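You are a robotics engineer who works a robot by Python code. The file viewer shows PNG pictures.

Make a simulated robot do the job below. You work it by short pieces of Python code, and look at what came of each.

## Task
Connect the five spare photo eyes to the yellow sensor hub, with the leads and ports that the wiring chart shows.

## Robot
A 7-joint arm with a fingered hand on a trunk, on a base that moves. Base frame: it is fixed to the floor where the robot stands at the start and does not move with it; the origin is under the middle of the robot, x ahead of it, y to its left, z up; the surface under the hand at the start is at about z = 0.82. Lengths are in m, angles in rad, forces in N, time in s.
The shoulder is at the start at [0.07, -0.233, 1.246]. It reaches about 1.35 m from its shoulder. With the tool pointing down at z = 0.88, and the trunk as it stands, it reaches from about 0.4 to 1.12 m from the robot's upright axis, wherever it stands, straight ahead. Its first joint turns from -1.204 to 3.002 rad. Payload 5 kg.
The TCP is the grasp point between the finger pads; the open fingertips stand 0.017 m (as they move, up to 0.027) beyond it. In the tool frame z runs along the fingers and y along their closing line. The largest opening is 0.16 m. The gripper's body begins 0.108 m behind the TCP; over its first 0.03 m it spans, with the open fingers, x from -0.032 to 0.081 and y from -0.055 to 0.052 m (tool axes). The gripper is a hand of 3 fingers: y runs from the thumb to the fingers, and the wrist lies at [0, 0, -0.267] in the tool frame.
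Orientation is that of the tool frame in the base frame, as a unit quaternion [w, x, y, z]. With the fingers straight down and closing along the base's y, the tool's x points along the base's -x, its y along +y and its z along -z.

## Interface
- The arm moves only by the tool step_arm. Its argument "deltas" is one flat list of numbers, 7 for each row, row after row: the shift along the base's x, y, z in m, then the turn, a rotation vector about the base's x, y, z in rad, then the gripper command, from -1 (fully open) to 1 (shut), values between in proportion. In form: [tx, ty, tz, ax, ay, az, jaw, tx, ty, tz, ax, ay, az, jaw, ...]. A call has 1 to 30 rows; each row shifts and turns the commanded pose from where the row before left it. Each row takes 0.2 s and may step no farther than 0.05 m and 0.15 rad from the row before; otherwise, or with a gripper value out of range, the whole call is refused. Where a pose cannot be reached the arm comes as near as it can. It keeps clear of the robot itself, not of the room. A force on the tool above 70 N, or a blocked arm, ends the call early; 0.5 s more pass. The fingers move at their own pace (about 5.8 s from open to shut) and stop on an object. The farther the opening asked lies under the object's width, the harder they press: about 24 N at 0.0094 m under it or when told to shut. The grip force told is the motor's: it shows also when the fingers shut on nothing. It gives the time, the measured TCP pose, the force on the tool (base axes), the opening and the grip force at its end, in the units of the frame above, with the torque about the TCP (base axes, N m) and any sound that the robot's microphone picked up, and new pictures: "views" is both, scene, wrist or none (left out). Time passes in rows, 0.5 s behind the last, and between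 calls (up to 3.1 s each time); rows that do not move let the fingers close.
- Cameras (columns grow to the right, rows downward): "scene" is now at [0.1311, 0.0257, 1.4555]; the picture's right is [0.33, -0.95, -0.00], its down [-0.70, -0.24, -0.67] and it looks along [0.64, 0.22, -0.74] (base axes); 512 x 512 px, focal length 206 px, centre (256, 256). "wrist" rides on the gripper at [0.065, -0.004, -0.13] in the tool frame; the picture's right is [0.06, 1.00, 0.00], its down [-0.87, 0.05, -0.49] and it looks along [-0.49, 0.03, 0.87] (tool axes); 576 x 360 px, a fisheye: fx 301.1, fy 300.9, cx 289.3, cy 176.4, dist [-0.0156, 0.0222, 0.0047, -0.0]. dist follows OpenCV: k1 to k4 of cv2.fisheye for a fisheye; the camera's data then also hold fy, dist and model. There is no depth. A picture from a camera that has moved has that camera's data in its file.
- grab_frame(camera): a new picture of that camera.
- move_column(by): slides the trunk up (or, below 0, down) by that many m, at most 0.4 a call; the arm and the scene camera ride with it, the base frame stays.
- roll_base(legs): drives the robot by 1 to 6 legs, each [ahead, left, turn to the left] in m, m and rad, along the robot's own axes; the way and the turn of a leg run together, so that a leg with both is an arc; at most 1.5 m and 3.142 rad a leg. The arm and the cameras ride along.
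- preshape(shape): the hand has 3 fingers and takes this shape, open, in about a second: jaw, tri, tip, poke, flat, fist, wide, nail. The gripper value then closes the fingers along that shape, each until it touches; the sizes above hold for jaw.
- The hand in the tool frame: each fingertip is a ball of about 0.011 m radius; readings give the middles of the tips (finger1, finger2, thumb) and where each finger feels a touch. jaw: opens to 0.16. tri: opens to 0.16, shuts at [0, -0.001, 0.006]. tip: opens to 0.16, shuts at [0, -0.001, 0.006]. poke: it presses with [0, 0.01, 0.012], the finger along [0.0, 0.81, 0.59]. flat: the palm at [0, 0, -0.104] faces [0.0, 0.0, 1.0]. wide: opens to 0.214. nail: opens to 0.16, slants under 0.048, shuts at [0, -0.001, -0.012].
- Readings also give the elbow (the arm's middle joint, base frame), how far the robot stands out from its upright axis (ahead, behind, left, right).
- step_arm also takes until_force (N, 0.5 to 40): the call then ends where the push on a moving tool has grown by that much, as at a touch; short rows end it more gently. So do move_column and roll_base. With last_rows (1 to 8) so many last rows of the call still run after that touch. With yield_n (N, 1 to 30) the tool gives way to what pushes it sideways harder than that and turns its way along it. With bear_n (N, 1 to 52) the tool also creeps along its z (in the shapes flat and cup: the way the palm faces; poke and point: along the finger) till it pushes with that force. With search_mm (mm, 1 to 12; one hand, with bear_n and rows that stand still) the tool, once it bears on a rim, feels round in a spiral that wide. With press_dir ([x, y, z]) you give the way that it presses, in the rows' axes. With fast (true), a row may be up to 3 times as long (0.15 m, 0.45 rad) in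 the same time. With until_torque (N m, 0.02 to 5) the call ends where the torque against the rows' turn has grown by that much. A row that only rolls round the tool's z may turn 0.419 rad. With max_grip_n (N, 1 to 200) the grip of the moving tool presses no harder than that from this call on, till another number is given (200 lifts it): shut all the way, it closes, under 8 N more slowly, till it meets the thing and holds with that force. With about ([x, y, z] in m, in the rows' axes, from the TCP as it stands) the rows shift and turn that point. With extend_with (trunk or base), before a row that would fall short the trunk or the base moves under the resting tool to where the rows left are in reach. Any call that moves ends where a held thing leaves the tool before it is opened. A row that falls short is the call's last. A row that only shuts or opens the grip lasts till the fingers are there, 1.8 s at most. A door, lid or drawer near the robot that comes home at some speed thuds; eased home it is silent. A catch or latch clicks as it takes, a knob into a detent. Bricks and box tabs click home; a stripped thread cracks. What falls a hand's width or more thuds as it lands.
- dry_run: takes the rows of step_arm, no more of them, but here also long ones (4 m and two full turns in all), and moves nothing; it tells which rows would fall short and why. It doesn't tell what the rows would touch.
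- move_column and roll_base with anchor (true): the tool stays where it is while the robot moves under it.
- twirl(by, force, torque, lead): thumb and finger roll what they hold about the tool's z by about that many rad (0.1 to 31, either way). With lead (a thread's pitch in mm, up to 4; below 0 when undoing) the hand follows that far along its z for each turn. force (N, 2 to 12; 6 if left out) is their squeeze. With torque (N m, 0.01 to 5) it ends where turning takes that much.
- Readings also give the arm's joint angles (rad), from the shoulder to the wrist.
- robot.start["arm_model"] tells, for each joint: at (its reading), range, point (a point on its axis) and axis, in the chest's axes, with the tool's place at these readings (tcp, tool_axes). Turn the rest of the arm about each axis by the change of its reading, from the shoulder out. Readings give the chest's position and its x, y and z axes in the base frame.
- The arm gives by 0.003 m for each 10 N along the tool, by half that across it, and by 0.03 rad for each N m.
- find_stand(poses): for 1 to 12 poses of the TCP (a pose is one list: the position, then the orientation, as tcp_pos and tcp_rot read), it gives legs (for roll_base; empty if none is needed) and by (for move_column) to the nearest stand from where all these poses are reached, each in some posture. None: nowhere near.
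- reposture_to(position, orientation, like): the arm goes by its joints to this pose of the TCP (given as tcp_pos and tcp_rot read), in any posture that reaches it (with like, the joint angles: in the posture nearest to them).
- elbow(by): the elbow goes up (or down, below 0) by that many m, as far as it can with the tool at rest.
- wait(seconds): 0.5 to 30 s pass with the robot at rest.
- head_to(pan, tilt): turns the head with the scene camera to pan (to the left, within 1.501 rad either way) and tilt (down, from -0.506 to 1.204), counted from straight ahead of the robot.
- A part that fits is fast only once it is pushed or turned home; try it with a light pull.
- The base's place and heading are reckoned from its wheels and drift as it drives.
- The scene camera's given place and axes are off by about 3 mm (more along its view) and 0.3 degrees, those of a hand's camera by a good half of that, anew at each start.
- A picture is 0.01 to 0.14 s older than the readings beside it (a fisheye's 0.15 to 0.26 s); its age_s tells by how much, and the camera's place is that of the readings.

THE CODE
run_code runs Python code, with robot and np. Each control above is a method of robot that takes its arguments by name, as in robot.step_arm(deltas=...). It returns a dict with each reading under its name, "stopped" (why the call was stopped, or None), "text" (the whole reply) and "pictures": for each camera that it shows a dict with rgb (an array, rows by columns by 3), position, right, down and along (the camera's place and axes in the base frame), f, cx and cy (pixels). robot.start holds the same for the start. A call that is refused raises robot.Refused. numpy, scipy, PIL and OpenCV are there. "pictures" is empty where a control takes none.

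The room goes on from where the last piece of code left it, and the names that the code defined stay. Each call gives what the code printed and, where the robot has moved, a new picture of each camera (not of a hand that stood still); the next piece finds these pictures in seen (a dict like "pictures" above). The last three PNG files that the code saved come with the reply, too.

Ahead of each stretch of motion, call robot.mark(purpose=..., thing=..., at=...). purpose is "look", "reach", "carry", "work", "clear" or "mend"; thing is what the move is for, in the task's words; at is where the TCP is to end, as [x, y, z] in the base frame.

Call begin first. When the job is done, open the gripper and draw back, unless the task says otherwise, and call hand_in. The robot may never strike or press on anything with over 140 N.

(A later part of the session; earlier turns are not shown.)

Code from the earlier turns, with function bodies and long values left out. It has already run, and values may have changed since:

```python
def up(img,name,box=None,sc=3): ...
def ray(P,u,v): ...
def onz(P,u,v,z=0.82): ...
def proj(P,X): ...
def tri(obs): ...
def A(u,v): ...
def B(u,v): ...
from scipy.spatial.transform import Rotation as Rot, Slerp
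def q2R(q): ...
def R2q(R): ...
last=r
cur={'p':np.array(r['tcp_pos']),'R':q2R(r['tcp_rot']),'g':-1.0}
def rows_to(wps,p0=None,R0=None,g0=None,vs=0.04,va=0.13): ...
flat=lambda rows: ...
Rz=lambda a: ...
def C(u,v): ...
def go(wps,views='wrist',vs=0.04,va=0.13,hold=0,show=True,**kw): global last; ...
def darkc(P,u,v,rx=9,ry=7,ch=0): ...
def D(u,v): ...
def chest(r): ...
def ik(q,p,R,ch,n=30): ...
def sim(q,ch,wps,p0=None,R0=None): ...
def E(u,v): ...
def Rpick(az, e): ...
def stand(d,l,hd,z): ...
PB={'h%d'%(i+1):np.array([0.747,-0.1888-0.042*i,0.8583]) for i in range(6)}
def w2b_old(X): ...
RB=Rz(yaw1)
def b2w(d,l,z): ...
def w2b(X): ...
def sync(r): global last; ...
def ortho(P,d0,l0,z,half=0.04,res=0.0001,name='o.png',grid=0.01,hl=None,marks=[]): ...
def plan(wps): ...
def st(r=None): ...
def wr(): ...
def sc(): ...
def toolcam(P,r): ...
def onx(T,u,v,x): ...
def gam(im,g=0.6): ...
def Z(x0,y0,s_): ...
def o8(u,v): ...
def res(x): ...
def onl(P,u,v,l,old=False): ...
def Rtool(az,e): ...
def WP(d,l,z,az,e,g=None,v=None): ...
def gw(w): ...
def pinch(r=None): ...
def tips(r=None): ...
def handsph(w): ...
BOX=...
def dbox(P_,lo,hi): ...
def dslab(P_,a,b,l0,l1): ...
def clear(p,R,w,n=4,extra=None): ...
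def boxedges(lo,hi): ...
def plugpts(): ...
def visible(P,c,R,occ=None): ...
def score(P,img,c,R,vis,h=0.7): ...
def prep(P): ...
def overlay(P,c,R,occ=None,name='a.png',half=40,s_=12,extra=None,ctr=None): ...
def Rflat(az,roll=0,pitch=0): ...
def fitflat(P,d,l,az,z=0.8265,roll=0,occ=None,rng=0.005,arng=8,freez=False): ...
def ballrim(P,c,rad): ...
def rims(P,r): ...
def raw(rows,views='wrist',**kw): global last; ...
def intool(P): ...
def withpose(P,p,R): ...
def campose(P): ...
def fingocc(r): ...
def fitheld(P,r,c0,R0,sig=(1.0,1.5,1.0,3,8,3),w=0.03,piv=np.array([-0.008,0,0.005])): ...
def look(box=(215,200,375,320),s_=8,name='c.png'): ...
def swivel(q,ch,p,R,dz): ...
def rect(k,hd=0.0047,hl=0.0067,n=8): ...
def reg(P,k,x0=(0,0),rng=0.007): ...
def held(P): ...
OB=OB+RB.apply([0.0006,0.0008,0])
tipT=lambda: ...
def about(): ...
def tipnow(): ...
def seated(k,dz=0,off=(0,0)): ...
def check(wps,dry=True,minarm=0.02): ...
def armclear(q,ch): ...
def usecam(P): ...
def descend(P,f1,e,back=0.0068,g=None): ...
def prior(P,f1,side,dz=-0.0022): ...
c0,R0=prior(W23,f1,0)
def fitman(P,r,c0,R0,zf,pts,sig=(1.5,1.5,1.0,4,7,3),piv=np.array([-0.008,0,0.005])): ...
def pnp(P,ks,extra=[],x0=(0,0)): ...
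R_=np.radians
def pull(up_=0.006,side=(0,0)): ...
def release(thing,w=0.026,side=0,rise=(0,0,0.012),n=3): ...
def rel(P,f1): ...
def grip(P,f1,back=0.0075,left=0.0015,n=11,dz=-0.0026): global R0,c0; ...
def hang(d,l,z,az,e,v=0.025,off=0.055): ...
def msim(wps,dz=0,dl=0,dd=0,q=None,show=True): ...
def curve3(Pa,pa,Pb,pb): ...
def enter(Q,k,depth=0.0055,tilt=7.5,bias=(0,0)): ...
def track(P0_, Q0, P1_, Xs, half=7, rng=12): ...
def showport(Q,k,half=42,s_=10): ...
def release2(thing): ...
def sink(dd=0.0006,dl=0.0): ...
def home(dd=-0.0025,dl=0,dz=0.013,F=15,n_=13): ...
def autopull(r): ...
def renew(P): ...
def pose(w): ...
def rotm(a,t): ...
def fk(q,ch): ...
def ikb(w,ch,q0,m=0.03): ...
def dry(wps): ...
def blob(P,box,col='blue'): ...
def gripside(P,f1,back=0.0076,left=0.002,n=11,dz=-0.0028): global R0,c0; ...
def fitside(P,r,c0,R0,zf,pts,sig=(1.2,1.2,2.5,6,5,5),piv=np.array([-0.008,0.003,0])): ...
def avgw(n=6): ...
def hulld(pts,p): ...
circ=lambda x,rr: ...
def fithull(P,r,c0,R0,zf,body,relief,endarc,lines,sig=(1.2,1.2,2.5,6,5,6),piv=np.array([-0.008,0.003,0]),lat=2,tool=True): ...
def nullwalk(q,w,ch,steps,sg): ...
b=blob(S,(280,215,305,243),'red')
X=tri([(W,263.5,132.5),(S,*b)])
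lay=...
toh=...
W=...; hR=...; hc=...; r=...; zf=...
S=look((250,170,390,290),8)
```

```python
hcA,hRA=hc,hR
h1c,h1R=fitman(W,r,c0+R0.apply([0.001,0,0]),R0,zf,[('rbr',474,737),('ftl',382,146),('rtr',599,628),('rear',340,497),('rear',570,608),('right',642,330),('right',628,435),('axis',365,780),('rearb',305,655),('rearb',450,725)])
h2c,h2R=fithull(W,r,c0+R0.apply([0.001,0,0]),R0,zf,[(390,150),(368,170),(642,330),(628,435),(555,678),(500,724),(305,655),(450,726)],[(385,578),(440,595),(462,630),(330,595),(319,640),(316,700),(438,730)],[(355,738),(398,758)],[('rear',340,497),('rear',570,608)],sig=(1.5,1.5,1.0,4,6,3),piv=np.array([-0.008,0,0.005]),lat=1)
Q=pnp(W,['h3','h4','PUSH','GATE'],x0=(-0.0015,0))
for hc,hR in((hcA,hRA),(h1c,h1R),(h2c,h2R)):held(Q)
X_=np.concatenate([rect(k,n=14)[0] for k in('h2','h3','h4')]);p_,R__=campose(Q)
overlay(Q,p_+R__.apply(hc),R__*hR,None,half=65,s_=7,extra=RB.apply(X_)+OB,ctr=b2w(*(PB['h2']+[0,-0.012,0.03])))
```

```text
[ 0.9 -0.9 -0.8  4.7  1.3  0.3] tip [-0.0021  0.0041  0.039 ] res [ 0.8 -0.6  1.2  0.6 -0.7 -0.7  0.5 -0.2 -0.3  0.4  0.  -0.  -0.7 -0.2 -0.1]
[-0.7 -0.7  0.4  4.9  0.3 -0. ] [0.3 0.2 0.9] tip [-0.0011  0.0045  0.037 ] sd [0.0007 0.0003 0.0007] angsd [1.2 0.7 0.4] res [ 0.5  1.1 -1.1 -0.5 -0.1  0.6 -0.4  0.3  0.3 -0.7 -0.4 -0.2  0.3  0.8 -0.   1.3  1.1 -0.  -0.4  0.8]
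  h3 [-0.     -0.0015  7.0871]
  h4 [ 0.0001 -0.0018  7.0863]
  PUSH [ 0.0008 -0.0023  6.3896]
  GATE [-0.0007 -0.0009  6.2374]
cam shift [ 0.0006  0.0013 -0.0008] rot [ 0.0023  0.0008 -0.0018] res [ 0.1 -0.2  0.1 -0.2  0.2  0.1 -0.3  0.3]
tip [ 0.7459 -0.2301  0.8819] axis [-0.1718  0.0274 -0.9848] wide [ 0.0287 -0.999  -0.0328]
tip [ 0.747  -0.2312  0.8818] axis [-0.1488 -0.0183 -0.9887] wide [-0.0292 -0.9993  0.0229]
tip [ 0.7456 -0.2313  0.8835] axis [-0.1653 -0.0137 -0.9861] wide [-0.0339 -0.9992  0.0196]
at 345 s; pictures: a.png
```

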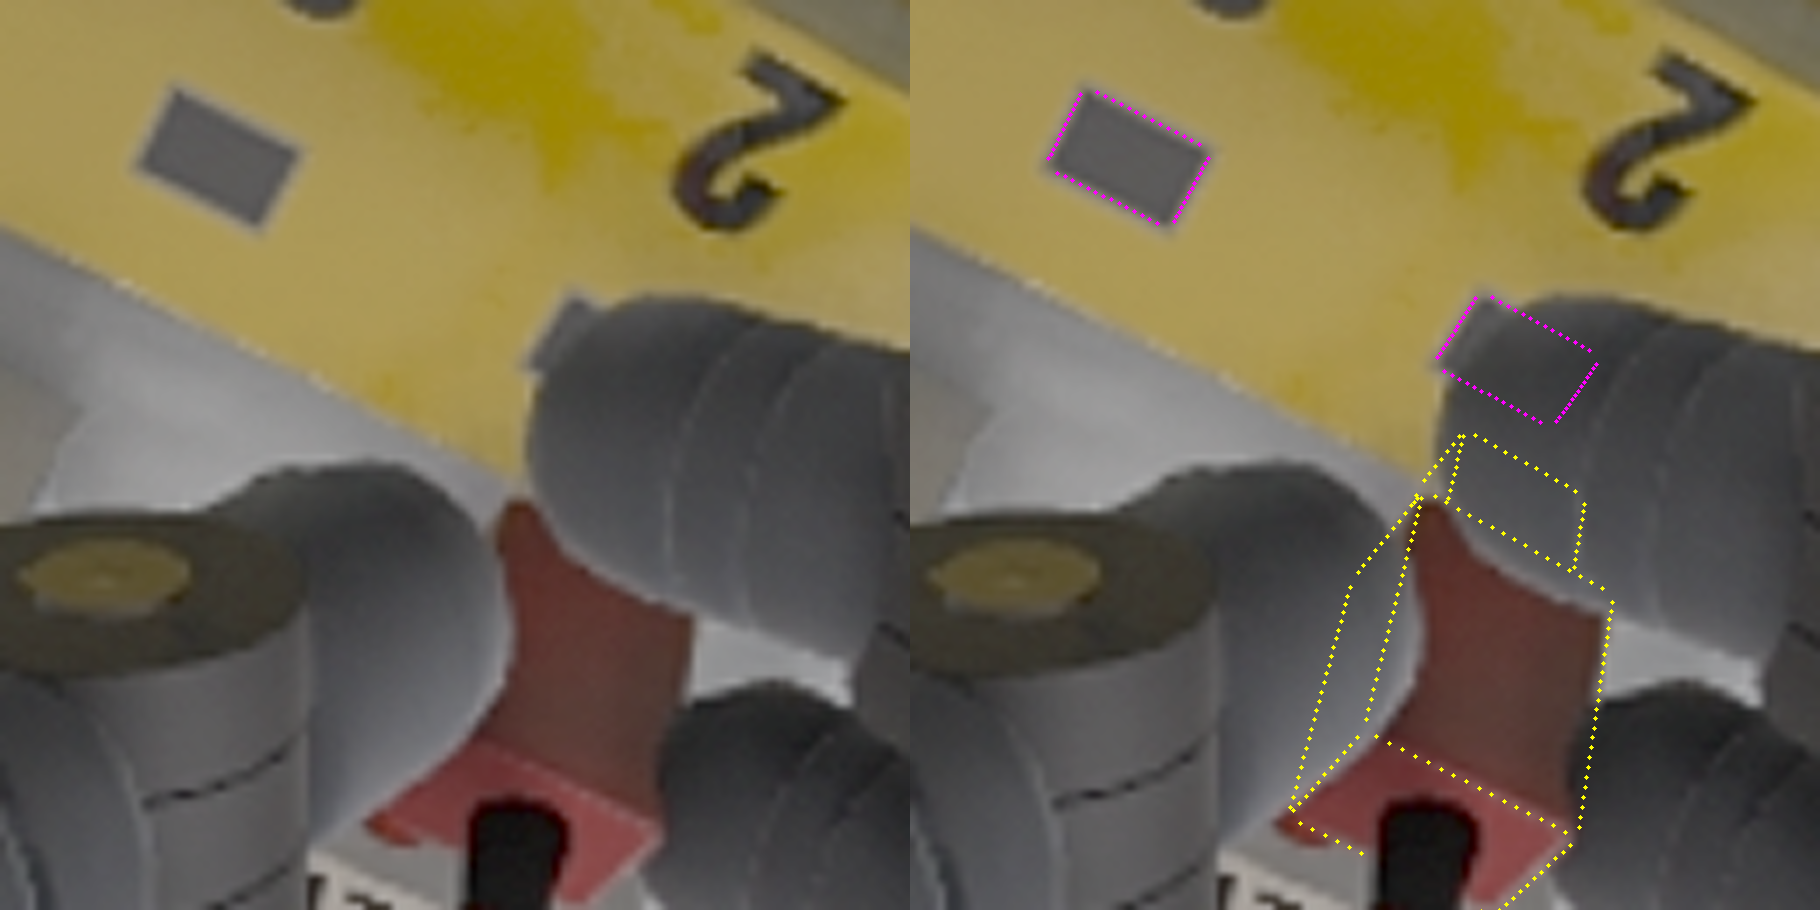

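```python
hc=(h1c+h2c)/2;hR=Rot.concatenate([h1R,h2R]).mean()
robot.mark(purpose="work",thing="red plug into hub port 2",at=list(cur['p']+[0,0,-0.04]))
r=enter(Q,'h2',tilt=8,bias=(0,-0.0002))
W=avgw(3);Q=pnp(W,['h3','h4','PUSH','GATE'],x0=(0,-0.001));showport(Q,'h2')
```

```text
tip [ 0.7463 -0.2313  0.8826] axis [-0.1571 -0.016  -0.9875] wide [-0.0316 -0.9993  0.0212]
shift [ 0.0007  0.0003 -0.0208] turn [0.6417 0.     1.4473]
wrist_force: [0.9, 0.4, 1.9] | moment: [0.05, -0.06, 0.01] | width: 0.0084 | finger_force: 10.9 | fingertips: [[0.015, 0.0078, 0.0038], [-0.0148, 0.0172, 0.0063], [-0.0007, -0.0147, 0.0043]] | touch: [-, [-0.0114, 0.0103, 0.0059], [-0.0046, -0.0063, 0.0043]] | joint angles: [1.635, 1.332, -2.115, 1.934, -0.93, -0.236, 0.049]
pinch [ 0.7468 -0.2348  0.8887] Fb [0.959  0.2243 1.9   ]
tip - port [-0.0021 -0.001  -0.0015]
  h3 [-0.0025 -0.0013  6.3345]
  h4 [-0.0024 -0.0012  6.9444]
  PUSH [-0.0032 -0.0006  6.2281]
  GATE [-0.0039 -0.0018  6.2401]
cam shift [0.0023 0.0013 0.0005] rot [ 0.0008 -0.0005 -0.002 ] res [ 0.1 -0.2  0.2 -0.1 -0.   0.3 -0.4  0.1]
tip [ 0.7473 -0.2311  0.8541] axis [-0.1589 -0.0097 -0.9873] wide [-0.0048 -0.9999  0.0106]
at 349 s; pictures: scene, wrist, a.png
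```

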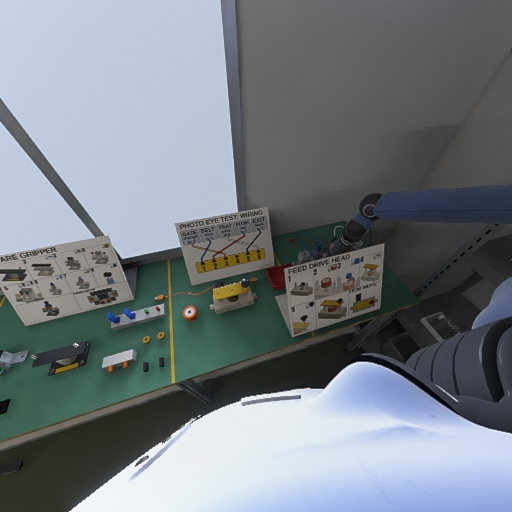

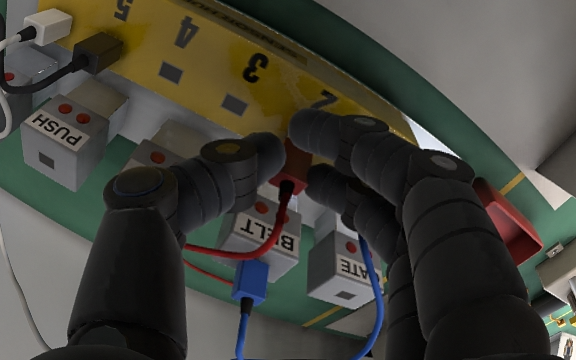

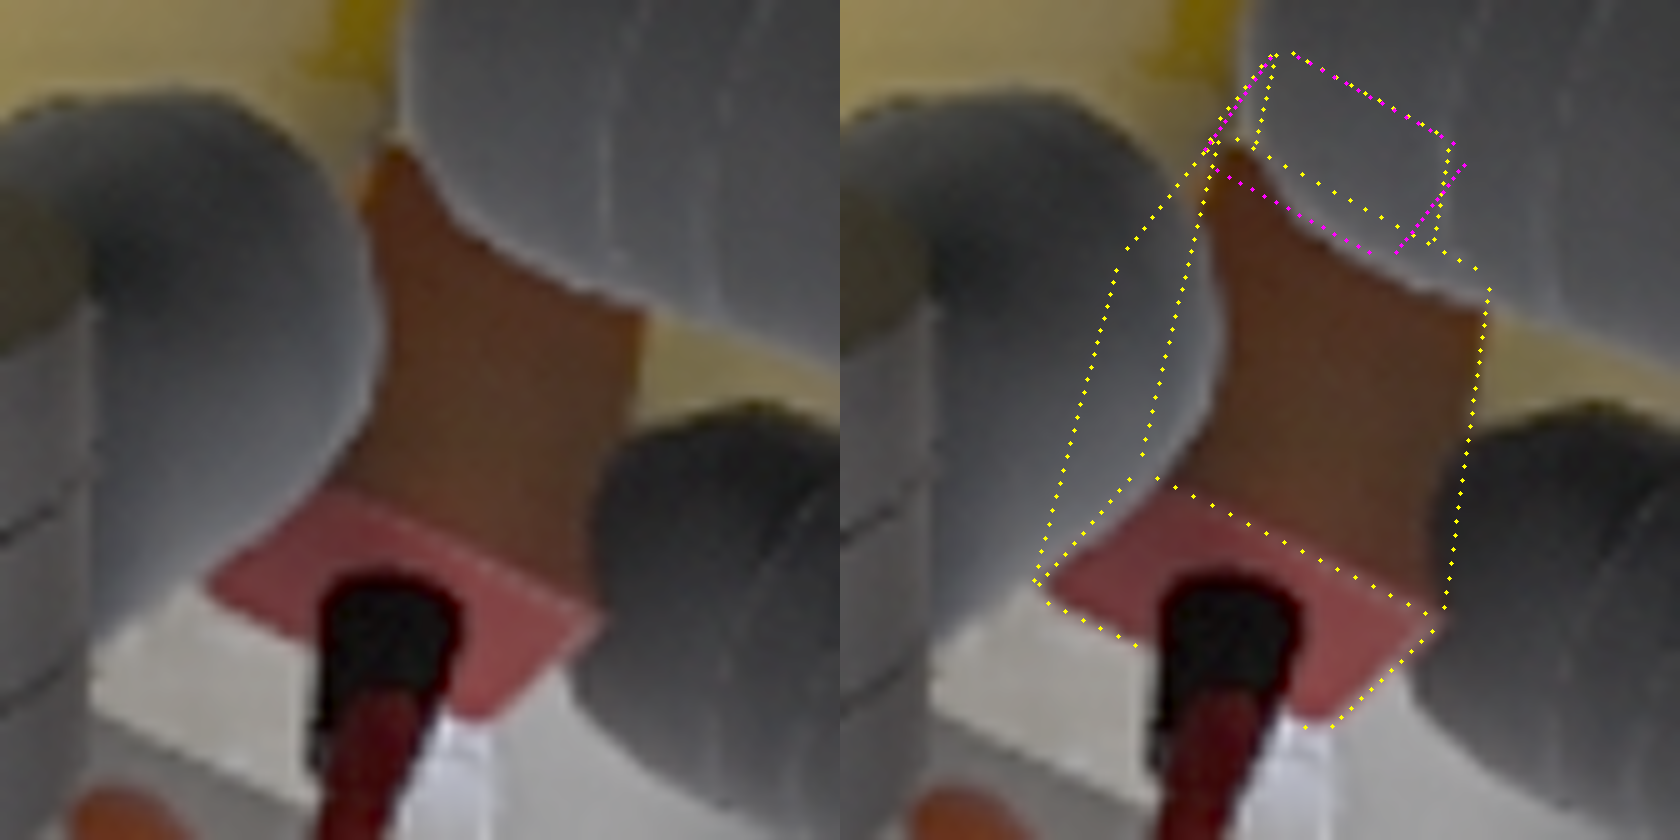

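```python
r=sink(0.0,0.0002);print(tipnow()-PB['h2'])
W=avgw(3);Q=pnp(W,['h3','h4','PUSH','GATE'],x0=(-0.002,-0.001));showport(Q,'h2')
```

```text
wrist_force: [0.1, 0.4, 4.4] | mean force: [-0.01, 0.54, 3.92] | moment: [0.06, -0.05, -0.03] | width: 0.0086 | finger_force: 11.0 | fingertips: [[0.015, 0.0078, 0.0038], [-0.0148, 0.0172, 0.0063], [-0.0002, -0.0137, 0.0048]] | touch: [-, [-0.0117, 0.0099, 0.0055], [-0.0042, -0.0055, 0.004]] | joint angles: [1.632, 1.33, -2.115, 1.932, -0.927, -0.236, 0.049]
pinch [ 0.7475 -0.2353  0.8863] Fb [0.1732 0.3742 4.4   ]
sank 0.0023999999999999577
[-0.0014 -0.0013 -0.0039]
  h3 [-0.001  -0.001   6.1994]
  h4 [-0.001  -0.0012  6.8179]
  PUSH [-0.0003 -0.0016  6.0745]
  GATE [-0.0013 -0.0001  5.9522]
cam shift [ 0.0015  0.0009 -0.0007] rot [ 0.0012  0.0002 -0.0015] res [ 0.1 -0.2  0.1 -0.1  0.1  0.2 -0.3  0.2]
tip [ 0.7472 -0.2312  0.852 ] axis [-0.1565 -0.0087 -0.9876] wide [-0.0059 -0.9999  0.0097]
at 350 s; pictures: scene, wrist, a.png
```

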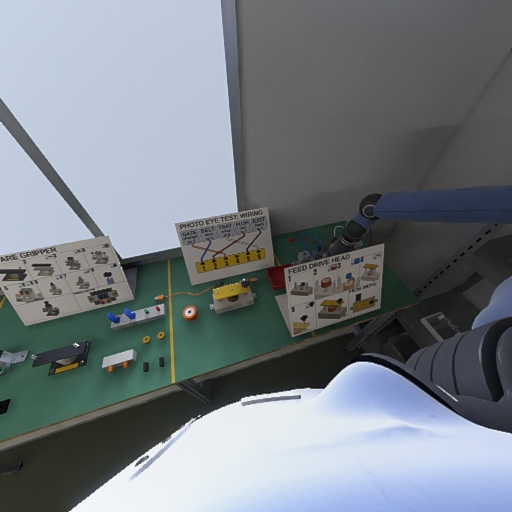

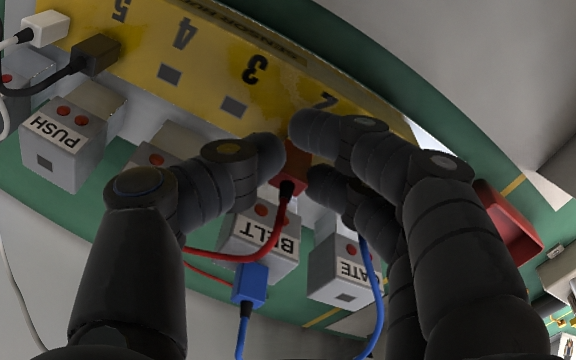

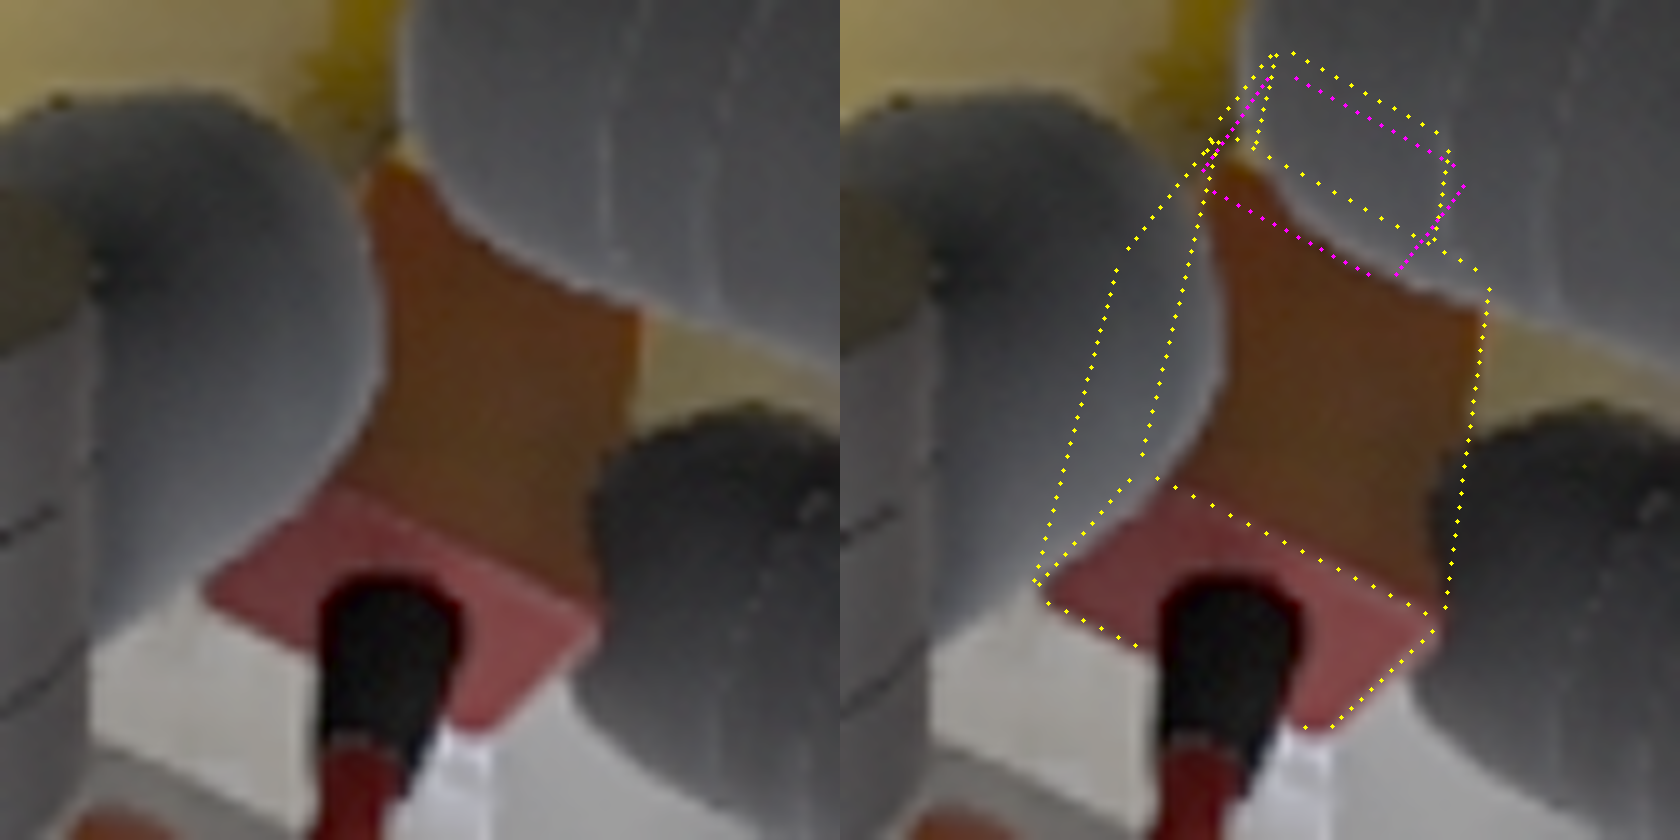

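```python
r=home(dd=-0.004,dl=0,dz=0.014,F=12);print(tipnow()-PB['h2'])
W=avgw(3);Q=pnp(W,['h3','h4','PUSH','GATE'],x0=(-0.001,-0.001));showport(Q,'h2')
```

```text
wrist_force: [-2.0, 1.2, 11.7] | mean force: [-1.47, 0.8, 11.77] | moment: [0.16, -0.1, 0.09] | width: 0.0093 | finger_force: 12.8 | fingertips: [[0.0152, 0.0062, 0.0032], [-0.0148, 0.0172, 0.0063], [-0.0002, -0.0137, 0.0048]] | touch: [-, [-0.0129, 0.0133, 0.0045], [-0.0037, -0.0061, 0.0034]] | joint angles: [1.609, 1.33, -2.117, 1.927, -0.899, -0.244, 0.037] | heard: snap
pinch [ 0.743  -0.2355  0.8749] Fb [-1.7398  1.5534 11.7   ]
[-0.0057 -0.0015 -0.0153]
  h3 [ 0.0004 -0.001   5.8155]
  h4 [ 0.0005 -0.0015  6.8911]
  PUSH [ 0.0015 -0.0022  5.5581]
  GATE [0.0007 0.0008 5.5879]
cam shift [ 0.0006  0.001  -0.0012] rot [ 0.0009  0.0001 -0.0018] res [ 0.1 -0.2  0.3 -0.2  0.   0.3 -0.4  0.2]
tip [ 0.743  -0.2307  0.8407] axis [-0.1525 -0.0072 -0.9883] wide [-0.0039 -1.      0.0079]
at 354 s; pictures: scene, wrist, a.png
```

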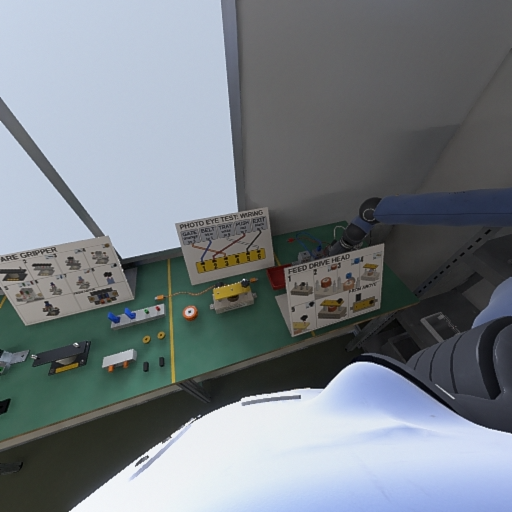

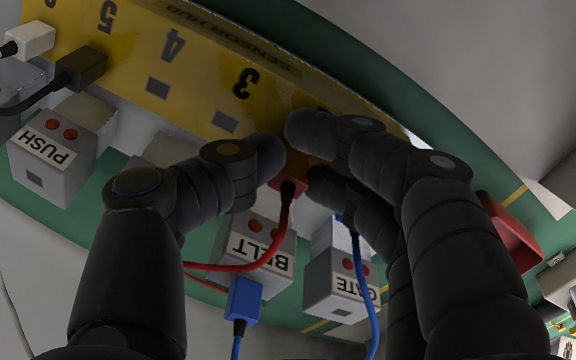

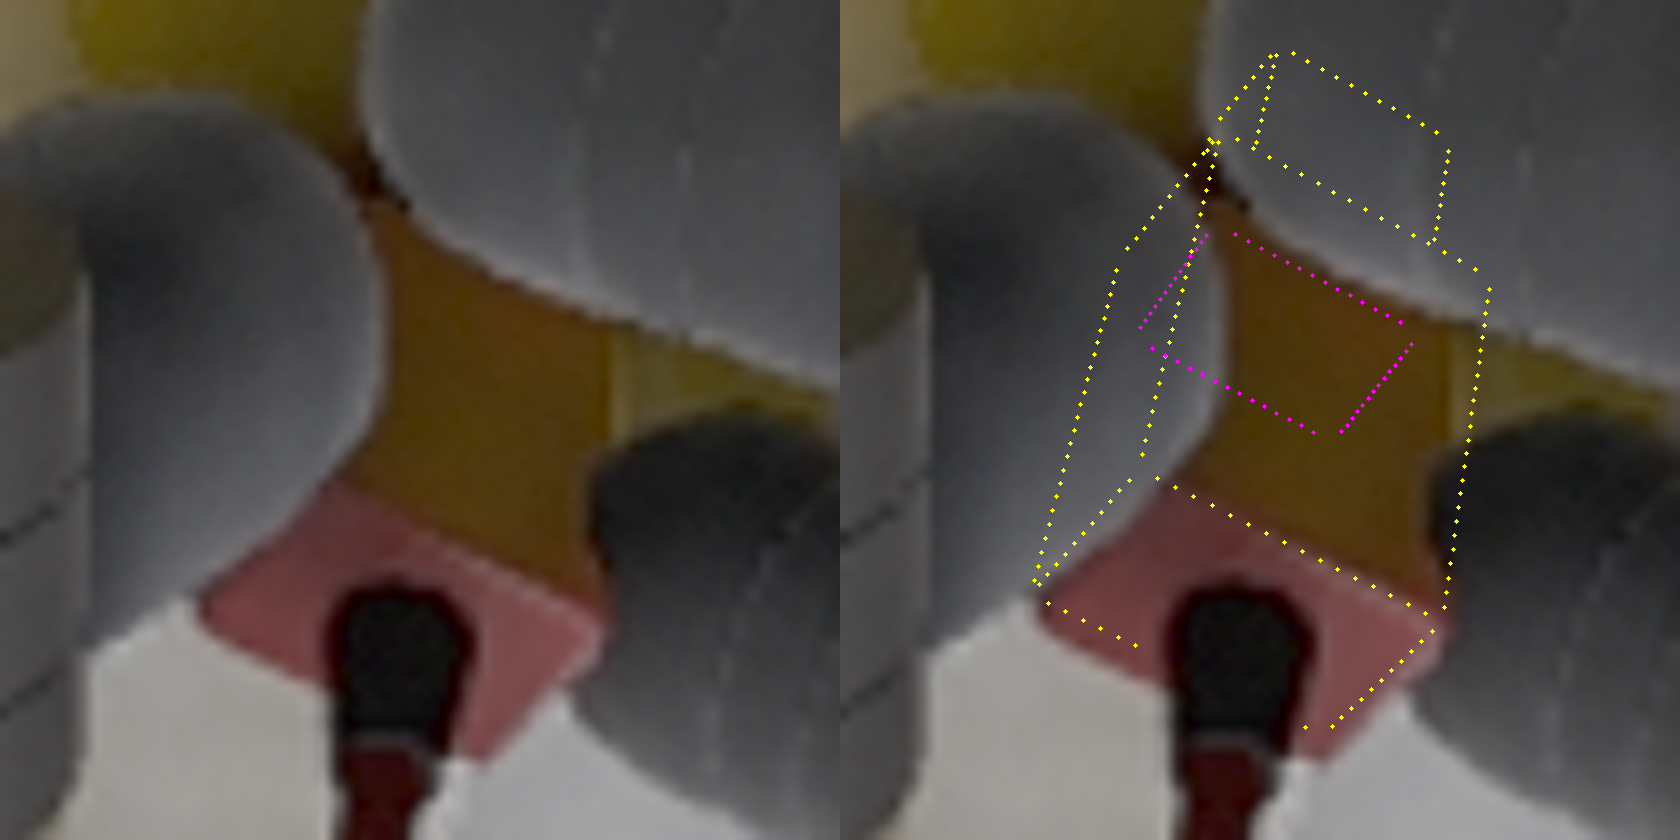

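```python
def release3(thing):
    p=pinch();g=gw(0.018)
    wps=[WP(0.744,p[1],0.908,184.5,99,g,0.012),WP(0.751,p[1],0.95,184,96,gw(0.025),0.018),WP(0.76,p[1],1.0,182,95,None,0.025)]
    robot.mark(purpose="clear", thing=thing, at=list(wps[-1][0]))
    pre=[(cur['p']+RB.apply(o),cur['R'],g,v) for o,v in(([-0.001,0,-0.001],0.003),([-0.003,0,-0.001],0.003),([-0.0035,0,0],0.003),([-0.0035,0,0.014],0.008))]
    assert check(pre+wps,dry=False) or True
    return pre+wps
r=pull(0.0082,(0.0002,0))
wps=release3("red plug in hub port 2")
```

```text
wrist_force: [-1.5, 0.6, -6.0] | mean force: [-0.15, 0.75, -5.81] | moment: [-0.02, 0.03, 0.07] | width: 0.0089 | finger_force: 13.0 | fingertips: [[0.0152, 0.0062, 0.0032], [-0.0155, 0.0173, 0.0067], [-0.0005, -0.0155, 0.004]] | touch: [-, [-0.0135, 0.0136, 0.0044], [-0.004, -0.0074, 0.004]] | joint angles: [1.613, 1.33, -2.112, 1.932, -0.915, -0.246, 0.044]
pinch [ 0.7434 -0.2349  0.8772] Fb [-1.3611  0.8704 -6.    ]
clear [(-0.0008, 'plugh1', 20), (0.001, 'hub', 10), (0.0101, 'board', 33), (0.0147, 'gus2', 33), (0.0351, 'TRAY', 1), (0.0393, 'table', 10)] ik 0.0 [ 1.79  1.29 -2.03  1.93 -1.25 -0.08  0.18]
at 356 s; pictures: scene, wrist
```

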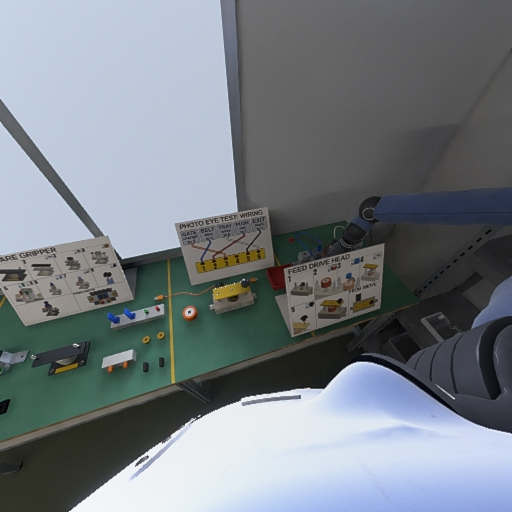

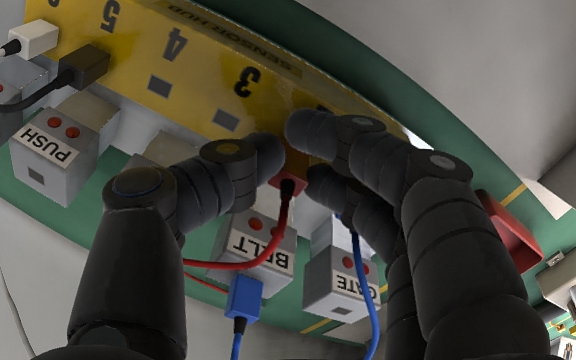

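```python
rows,p,R,g=rows_to(wps,va=0.05);rows[0][2]-=0.0012
r=robot.step_arm(deltas=flat(rows),views='wrist',max_grip_n=11);sync(r);cur['g']=g;print(r['stopped'],r.get('heard'),r['wrist_force'],pinch())
BOX['plugh2']=((0.741,-0.24,0.85),(0.753,-0.222,0.884))
W=wr();up(gam(W['rgb']),'w.png',(0,0,576,360),2.5)
S=look((250,170,390,290),8)
```

```text
None None [-0.6, 0.6, 0.6] [ 0.7606 -0.236   1.0019]
at 359 s; pictures: scene, wrist, w.png, c.png
```

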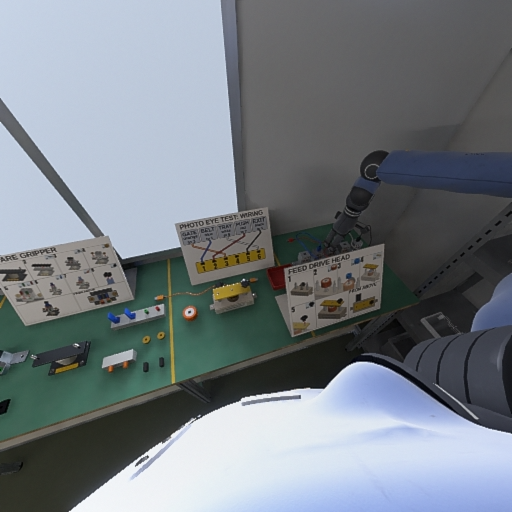

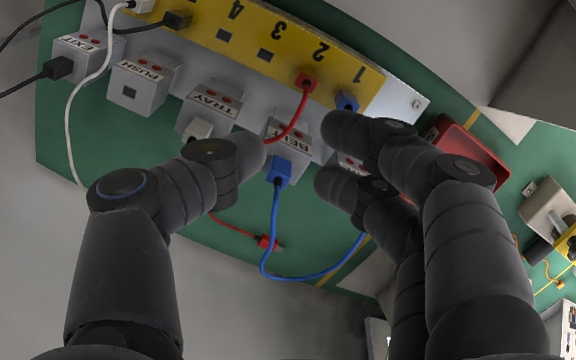

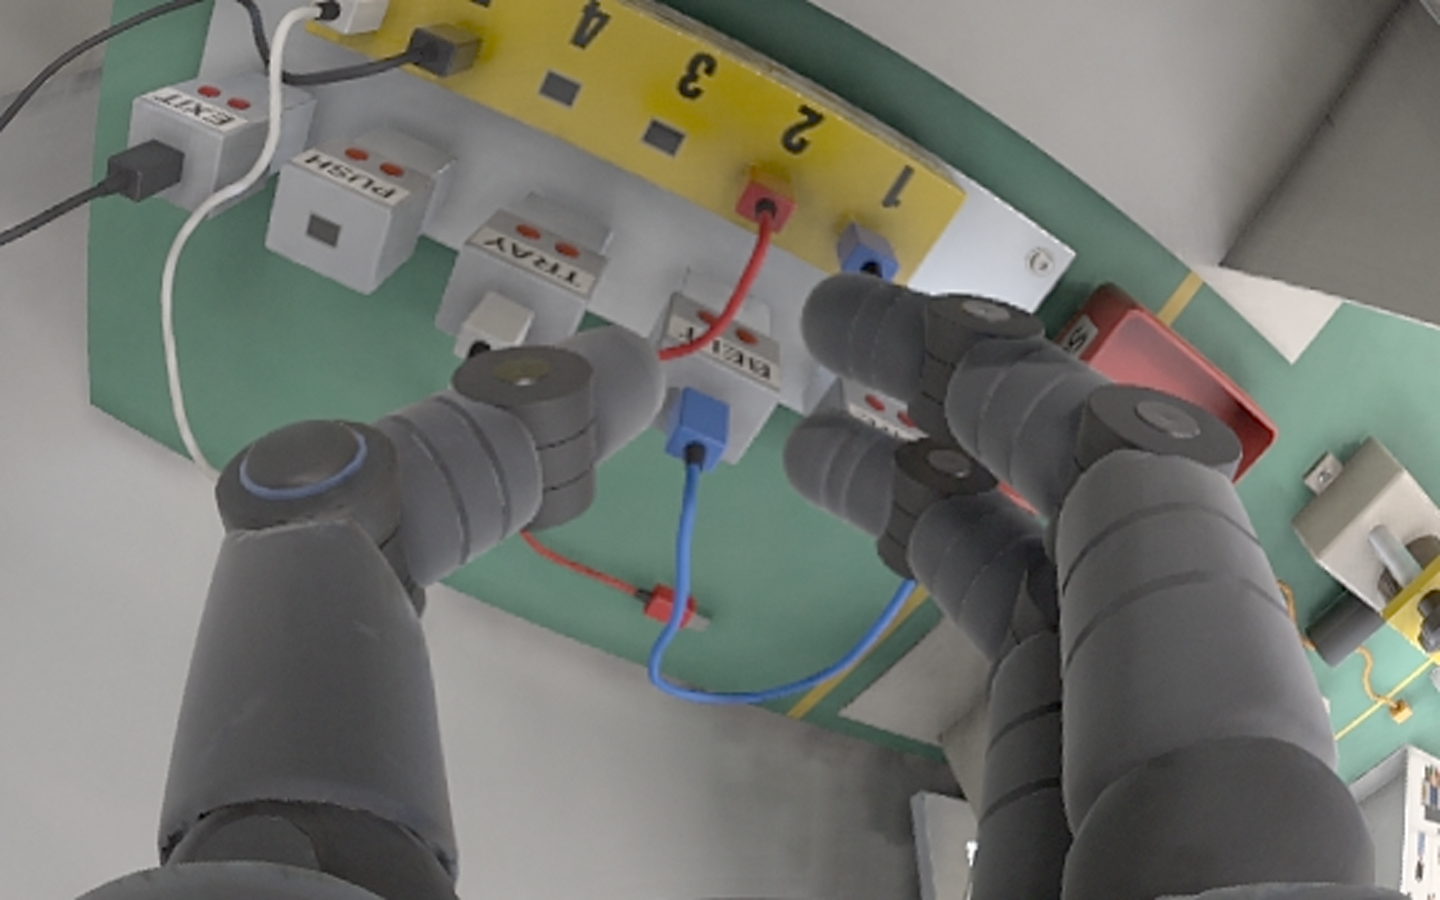

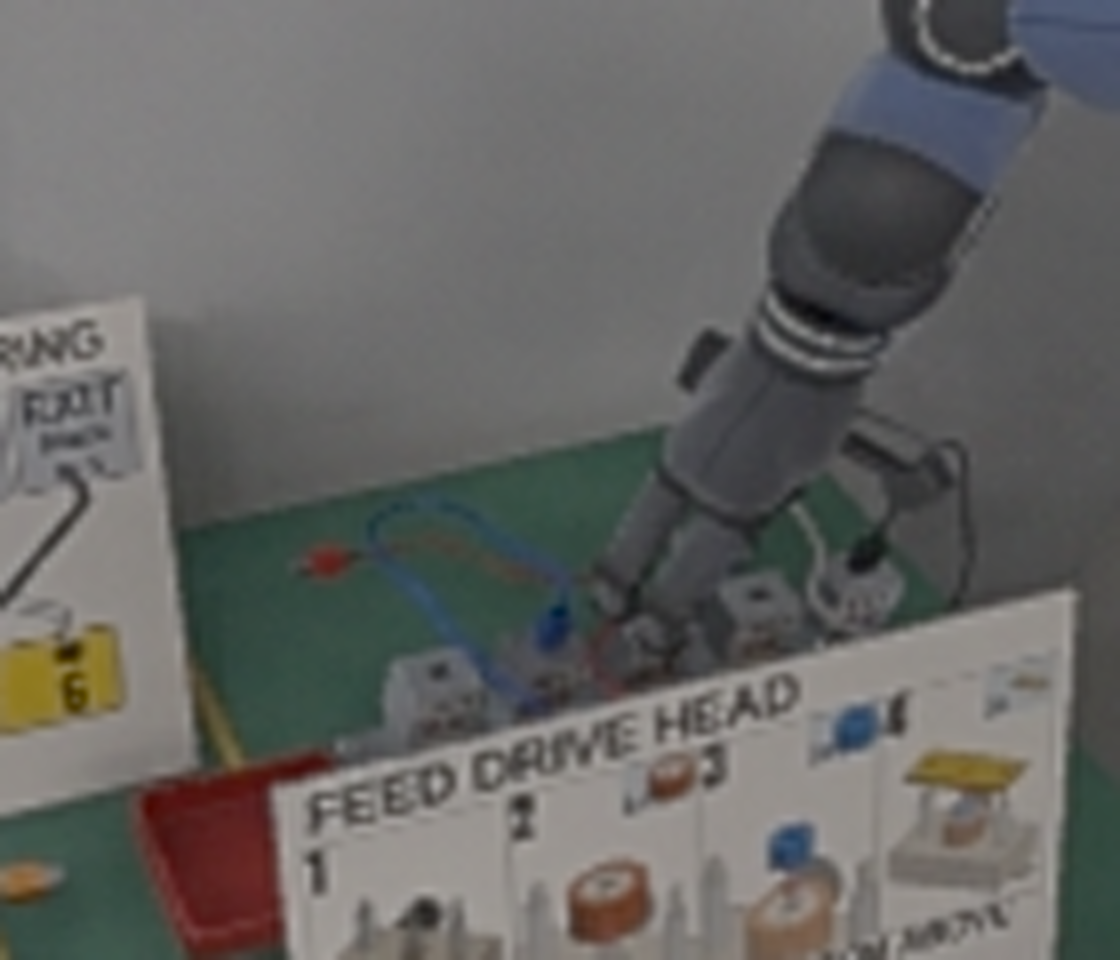

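```python
Q=pnp(W,['h3','h4','PUSH'],x0=(-0.001,-0.001))
res_=[]
for roll in (0,90):
    z=0.8195+0.006*abs(np.cos(R_(roll)))+0.009*abs(np.sin(R_(roll)))
    X=w2b(onz(Q,*B(670,607),z))
    f=fitflat(Q,X[0],X[1],92,z=z,roll=roll,rng=0.003,arng=16);print(roll,f);res_.append((f[4],roll,f))
_,roll,fb=max(res_,key=lambda x:x[0]);overlay(Q,b2w(*fb[:3]),Rflat(fb[3],roll),half=25,s_=18)
LOOP={'blue':np.array([(0.82,-0.212,0.933),(0.831,-0.21,0.955),(0.867,-0.196,0.949),(0.912,-0.186,0.941),(0.93,-0.161,0.934),(0.916,-0.136,0.93),(0.854,-0.129,0.947),(0.806,-0.136,0.945),(0.773,-0.152,0.932),(0.763,-0.164,0.926),(0.747,-0.189,0.895)]),
'white':np.array([(0.817,-0.294,0.937),(0.831,-0.29,0.968),(0.854,-0.299,0.989),(0.89,-0.34,0.968),(0.905,-0.385,0.94),(0.86,-0.438,0.894),(0.817,-0.412,0.891)])}
def loopclear(wps,w=0.025):
    rows,_,_,_=rows_to(wps,vs=0.015,va=0.08);p=cur['p'].copy();R=cur['R'];q=np.array(last['joint angles']);ch=chest(last);best={};S_=handsph(w)
    for r_ in rows:
        p=p+r_[:3];R=Rot.from_rotvec(r_[3:6])*R;q,e=ik(q,p,R,ch);pts=np.array([w2b(x) for x in fk(q,ch)[2]])
        ex=np.array([(*(pts[a]*(1-t)+pts[b]*t),rr,nn) for a,b,rr,nn in((5,4,0.042,40),(4,3,0.05,41)) for t in np.linspace(0,1,20)])
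        A_=np.r_[np.c_[RB.inv().apply(R.apply(S_[:,:3])+p-OB),S_[:,3:]],ex]
        for k,L in LOOP.items():
            t=np.linspace(0,len(L)-1,60);Li=np.c_[[np.interp(t,range(len(L)),L[:,j]) for j in range(3)]].T
            D_=np.linalg.norm(A_[:,None,:3]-Li[None],axis=2)-A_[:,3:4];i,j=np.unravel_index(D_.argmin(),D_.shape)
            if k not in best or D_.min()<best[k][0]:best[k]=(round(float(D_.min()),3),int(A_[i,4]),np.round(Li[j],2).tolist(),np.round(w2b(p),2).tolist())
    print(best)
az=fb[3];d_,l_=fb[0]-0.007*np.cos(R_(az)),fb[1]-0.007*np.sin(R_(az))
app=[WP(0.80,-0.22,1.04,170,92,gw(0.024)),WP(0.875,-0.18,1.035,135,72),WP(0.95,-0.155,0.99,104,44),WP(d_,l_,0.93,az,31),WP(d_,l_,0.885,az,29,None,0.02)]
msim(app+[WP(d_,l_,0.836,az,29)]);ok=check(app+[WP(d_,l_,0.836,az,29)]);print(ok);loopclear(app+[WP(d_,l_,0.836,az,29)])
```

```text
h3 [-0.0026 -0.0005  7.0017]
  h4 [-0.0023 -0.0008  6.8744]
  PUSH [-0.002  -0.0002  6.3701]
cam shift [ 0.002   0.0004 -0.0001] rot [ 0.001  -0.0011 -0.0013] res [-0.1  0.2  0.2  0.1 -0.1 -0.2]
0 [ 0.9902 -0.154   0.8255 88.3445  5.3788]
90 [ 0.9866 -0.1556  0.8285 89.2914  4.6684]
    [ 0.79 -0.22  1.05] 0.0 [ 1.81  1.19 -1.98  1.84 -1.34  0.    0.41] [0.222 0.249 0.121]
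    [ 0.87 -0.18  1.04] 0.0 [ 1.71  0.94 -1.94  1.4  -1.44  0.41  0.81] [0.307 0.096 0.196]
    [ 0.95 -0.15  1.  ] 0.0 [ 1.47  0.78 -1.86  0.83 -1.46  0.97  0.89] [0.233 0.016 0.266]
    [ 0.99 -0.16  0.94] 0.0 [ 1.3   0.7  -1.82  0.54 -1.34  1.26  0.97] [0.153 0.028 0.304]
    [ 0.99 -0.16  0.89] 0.0 [ 1.26  0.64 -1.97  0.44 -1.16  1.45  1.07] [0.122 0.036 0.333]
    [ 0.99 -0.16  0.85] 0.0 [ 1.18  0.58 -2.03  0.32 -0.97  1.54  1.19] [0.084 0.047 0.363]
clear [(0.0025, 'table', 0), (0.0161, 'wall', 41), (0.0646, 'board', 33), (0.0709, 'plugBELT', 20), (0.0742, 'plugTRAY', 0), (0.084, 'BELT', 1)] ik 0.0 [ 1.18  0.58 -2.02  0.33 -0.96  1.53  1.19]
every row is in reach
False
{'blue': (0.015, 0, [0.93, -0.16, 0.93], [0.97, -0.16, 0.96]), 'white': (0.041, 32, [0.9, -0.38, 0.94], [0.99, -0.16, 0.85])}
at 359 s; pictures: scene, wrist, a.png
```

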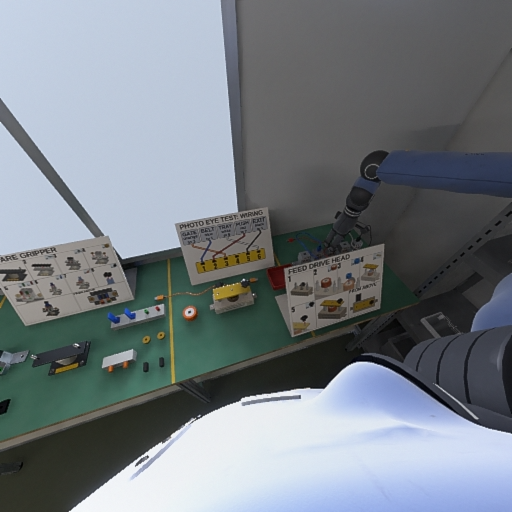

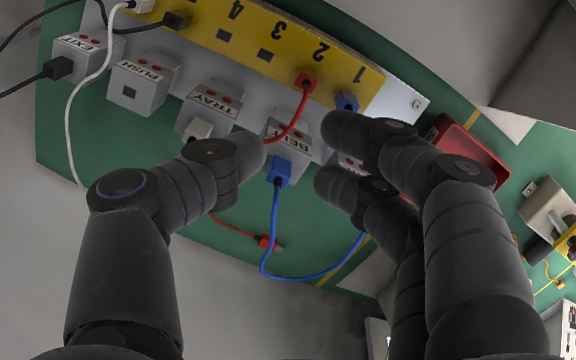

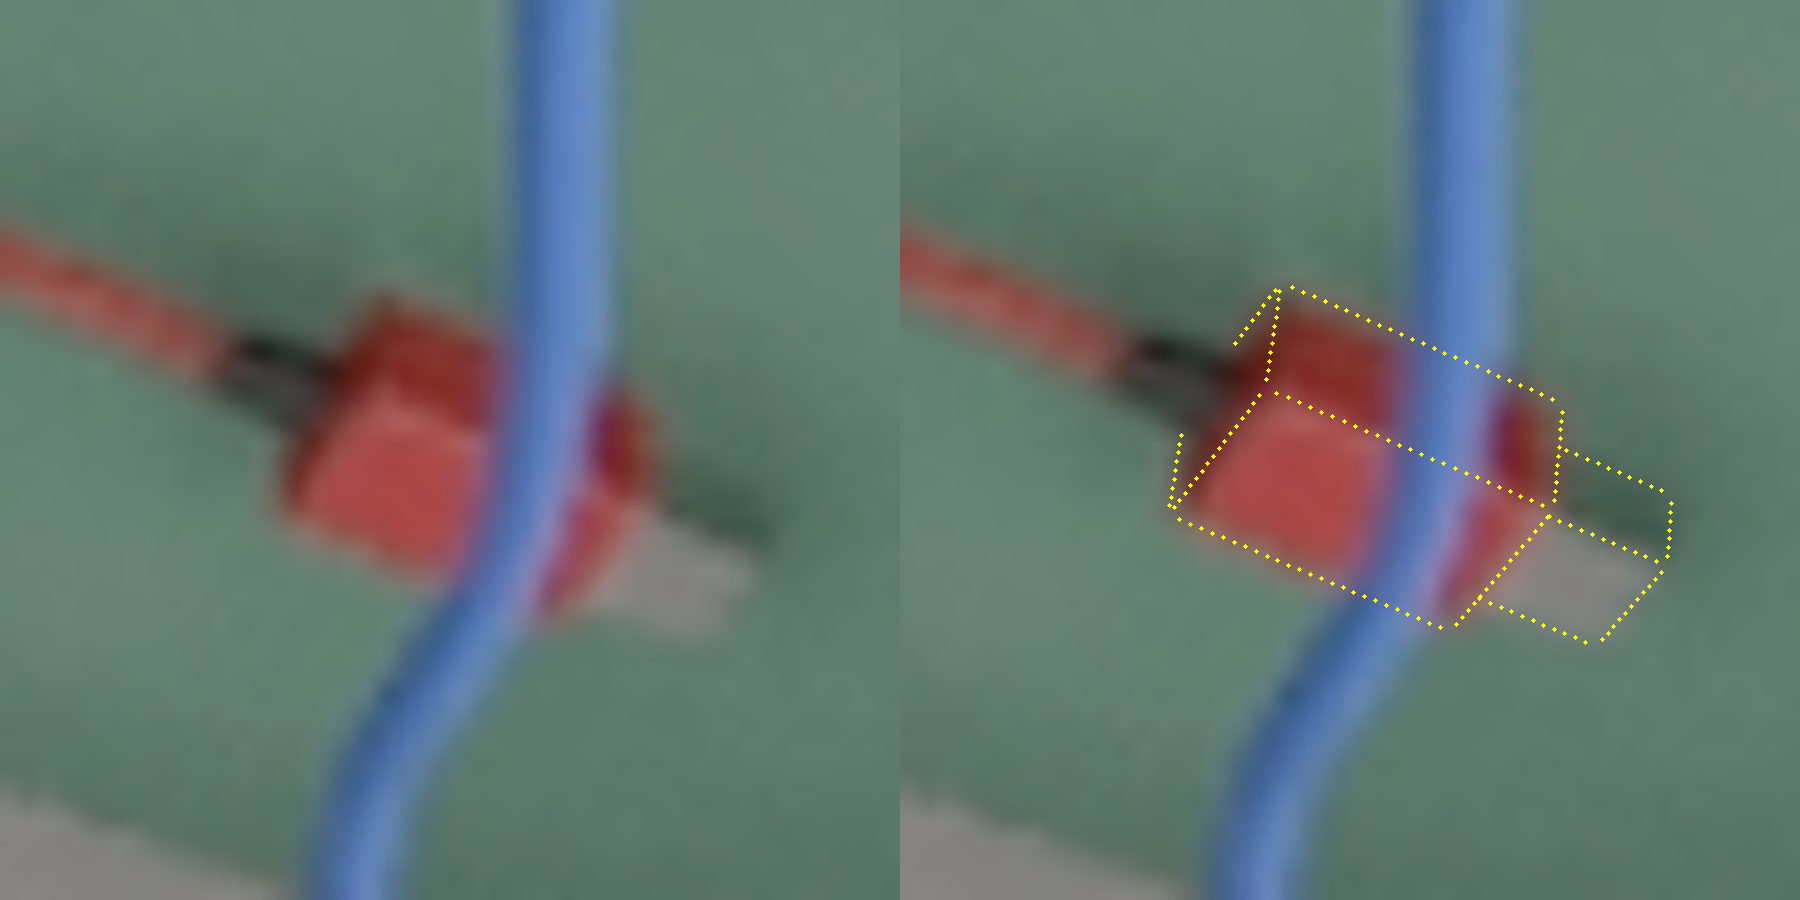

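```python
app=[WP(0.80,-0.22,1.04,168,92,gw(0.024)),WP(0.87,-0.185,1.035,128,72),WP(0.945,-0.165,0.99,94,44),WP(d_-0.004,l_-0.003,0.93,az-2,31),WP(d_-0.002,l_,0.885,az,29,None,0.02)]
ok=check(app+[WP(d_,l_,0.836,az,29)]);loopclear(app);print(dry(app+[WP(d_+0.004,l_-0.004,0.826,az+2,29)]))
if ok:
    robot.mark(purpose="reach",thing="red lead's free plug",at=list(WP(d_,l_,0.833,az,29)[0]))
    r=go(app,va=0.12,vs=0.03,hold=1);st();print(armclear(np.array(r['joint angles']),chest(r)))
    W=wr();f1=fitflat(W,fb[0],fb[1],az,z=0.8255,rng=0.006,arng=8);print(f1)
    overlay(W,b2w(*f1[:3]),Rflat(f1[3]))
    S=look((250,170,430,290),7)
```

```text
clear [(0.0025, 'table', 0), (0.0216, 'wall', 21), (0.0644, 'board', 33), (0.0708, 'plugBELT', 20), (0.0743, 'plugTRAY', 0), (0.0816, 'BELT', 1)] ik 0.0 [ 1.19  0.63 -1.98  0.42 -0.89  1.47  1.27]
every row is in reach
{'blue': (0.012, 0, [0.93, -0.16, 0.93], [0.98, -0.16, 0.95]), 'white': (0.048, 30, [0.89, -0.34, 0.97], [0.99, -0.16, 0.91])}
every row is in reach
stop: None | tcp [1.0047 0.0336 0.8919] err [-0.0012  0.0014 -0.0026] rerr [0.0008 0.0038 0.0016] F [-0.8, 0.0, -1.0] M [-0.01, 0.0, 0.02] w 0.0241 ff 0.1 q [1.267, 0.756, -1.89, 0.654, -0.953, 1.321, 1.286]
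    ['fingertips: [[0.0153, 0.0225, 0.0059], [-0.0146, 0.0225, 0.0068], [0.0001, -0.024, 0.0047]]', 'elbow: [0.6426, -0.1507, 1.3114]', "joints allow a turn about the tool's z of: [2.094, -6.283]"]
bench tcp [ 0.9854 -0.1604  0.8919] elbow [ 0.5952 -0.2736  1.3114] chest z 1.4509
[0.121 0.062 0.277]
[ 0.9922 -0.1534  0.8255 88.1435  6.6073]
at 365 s; pictures: scene, wrist, a.png, c.png
```

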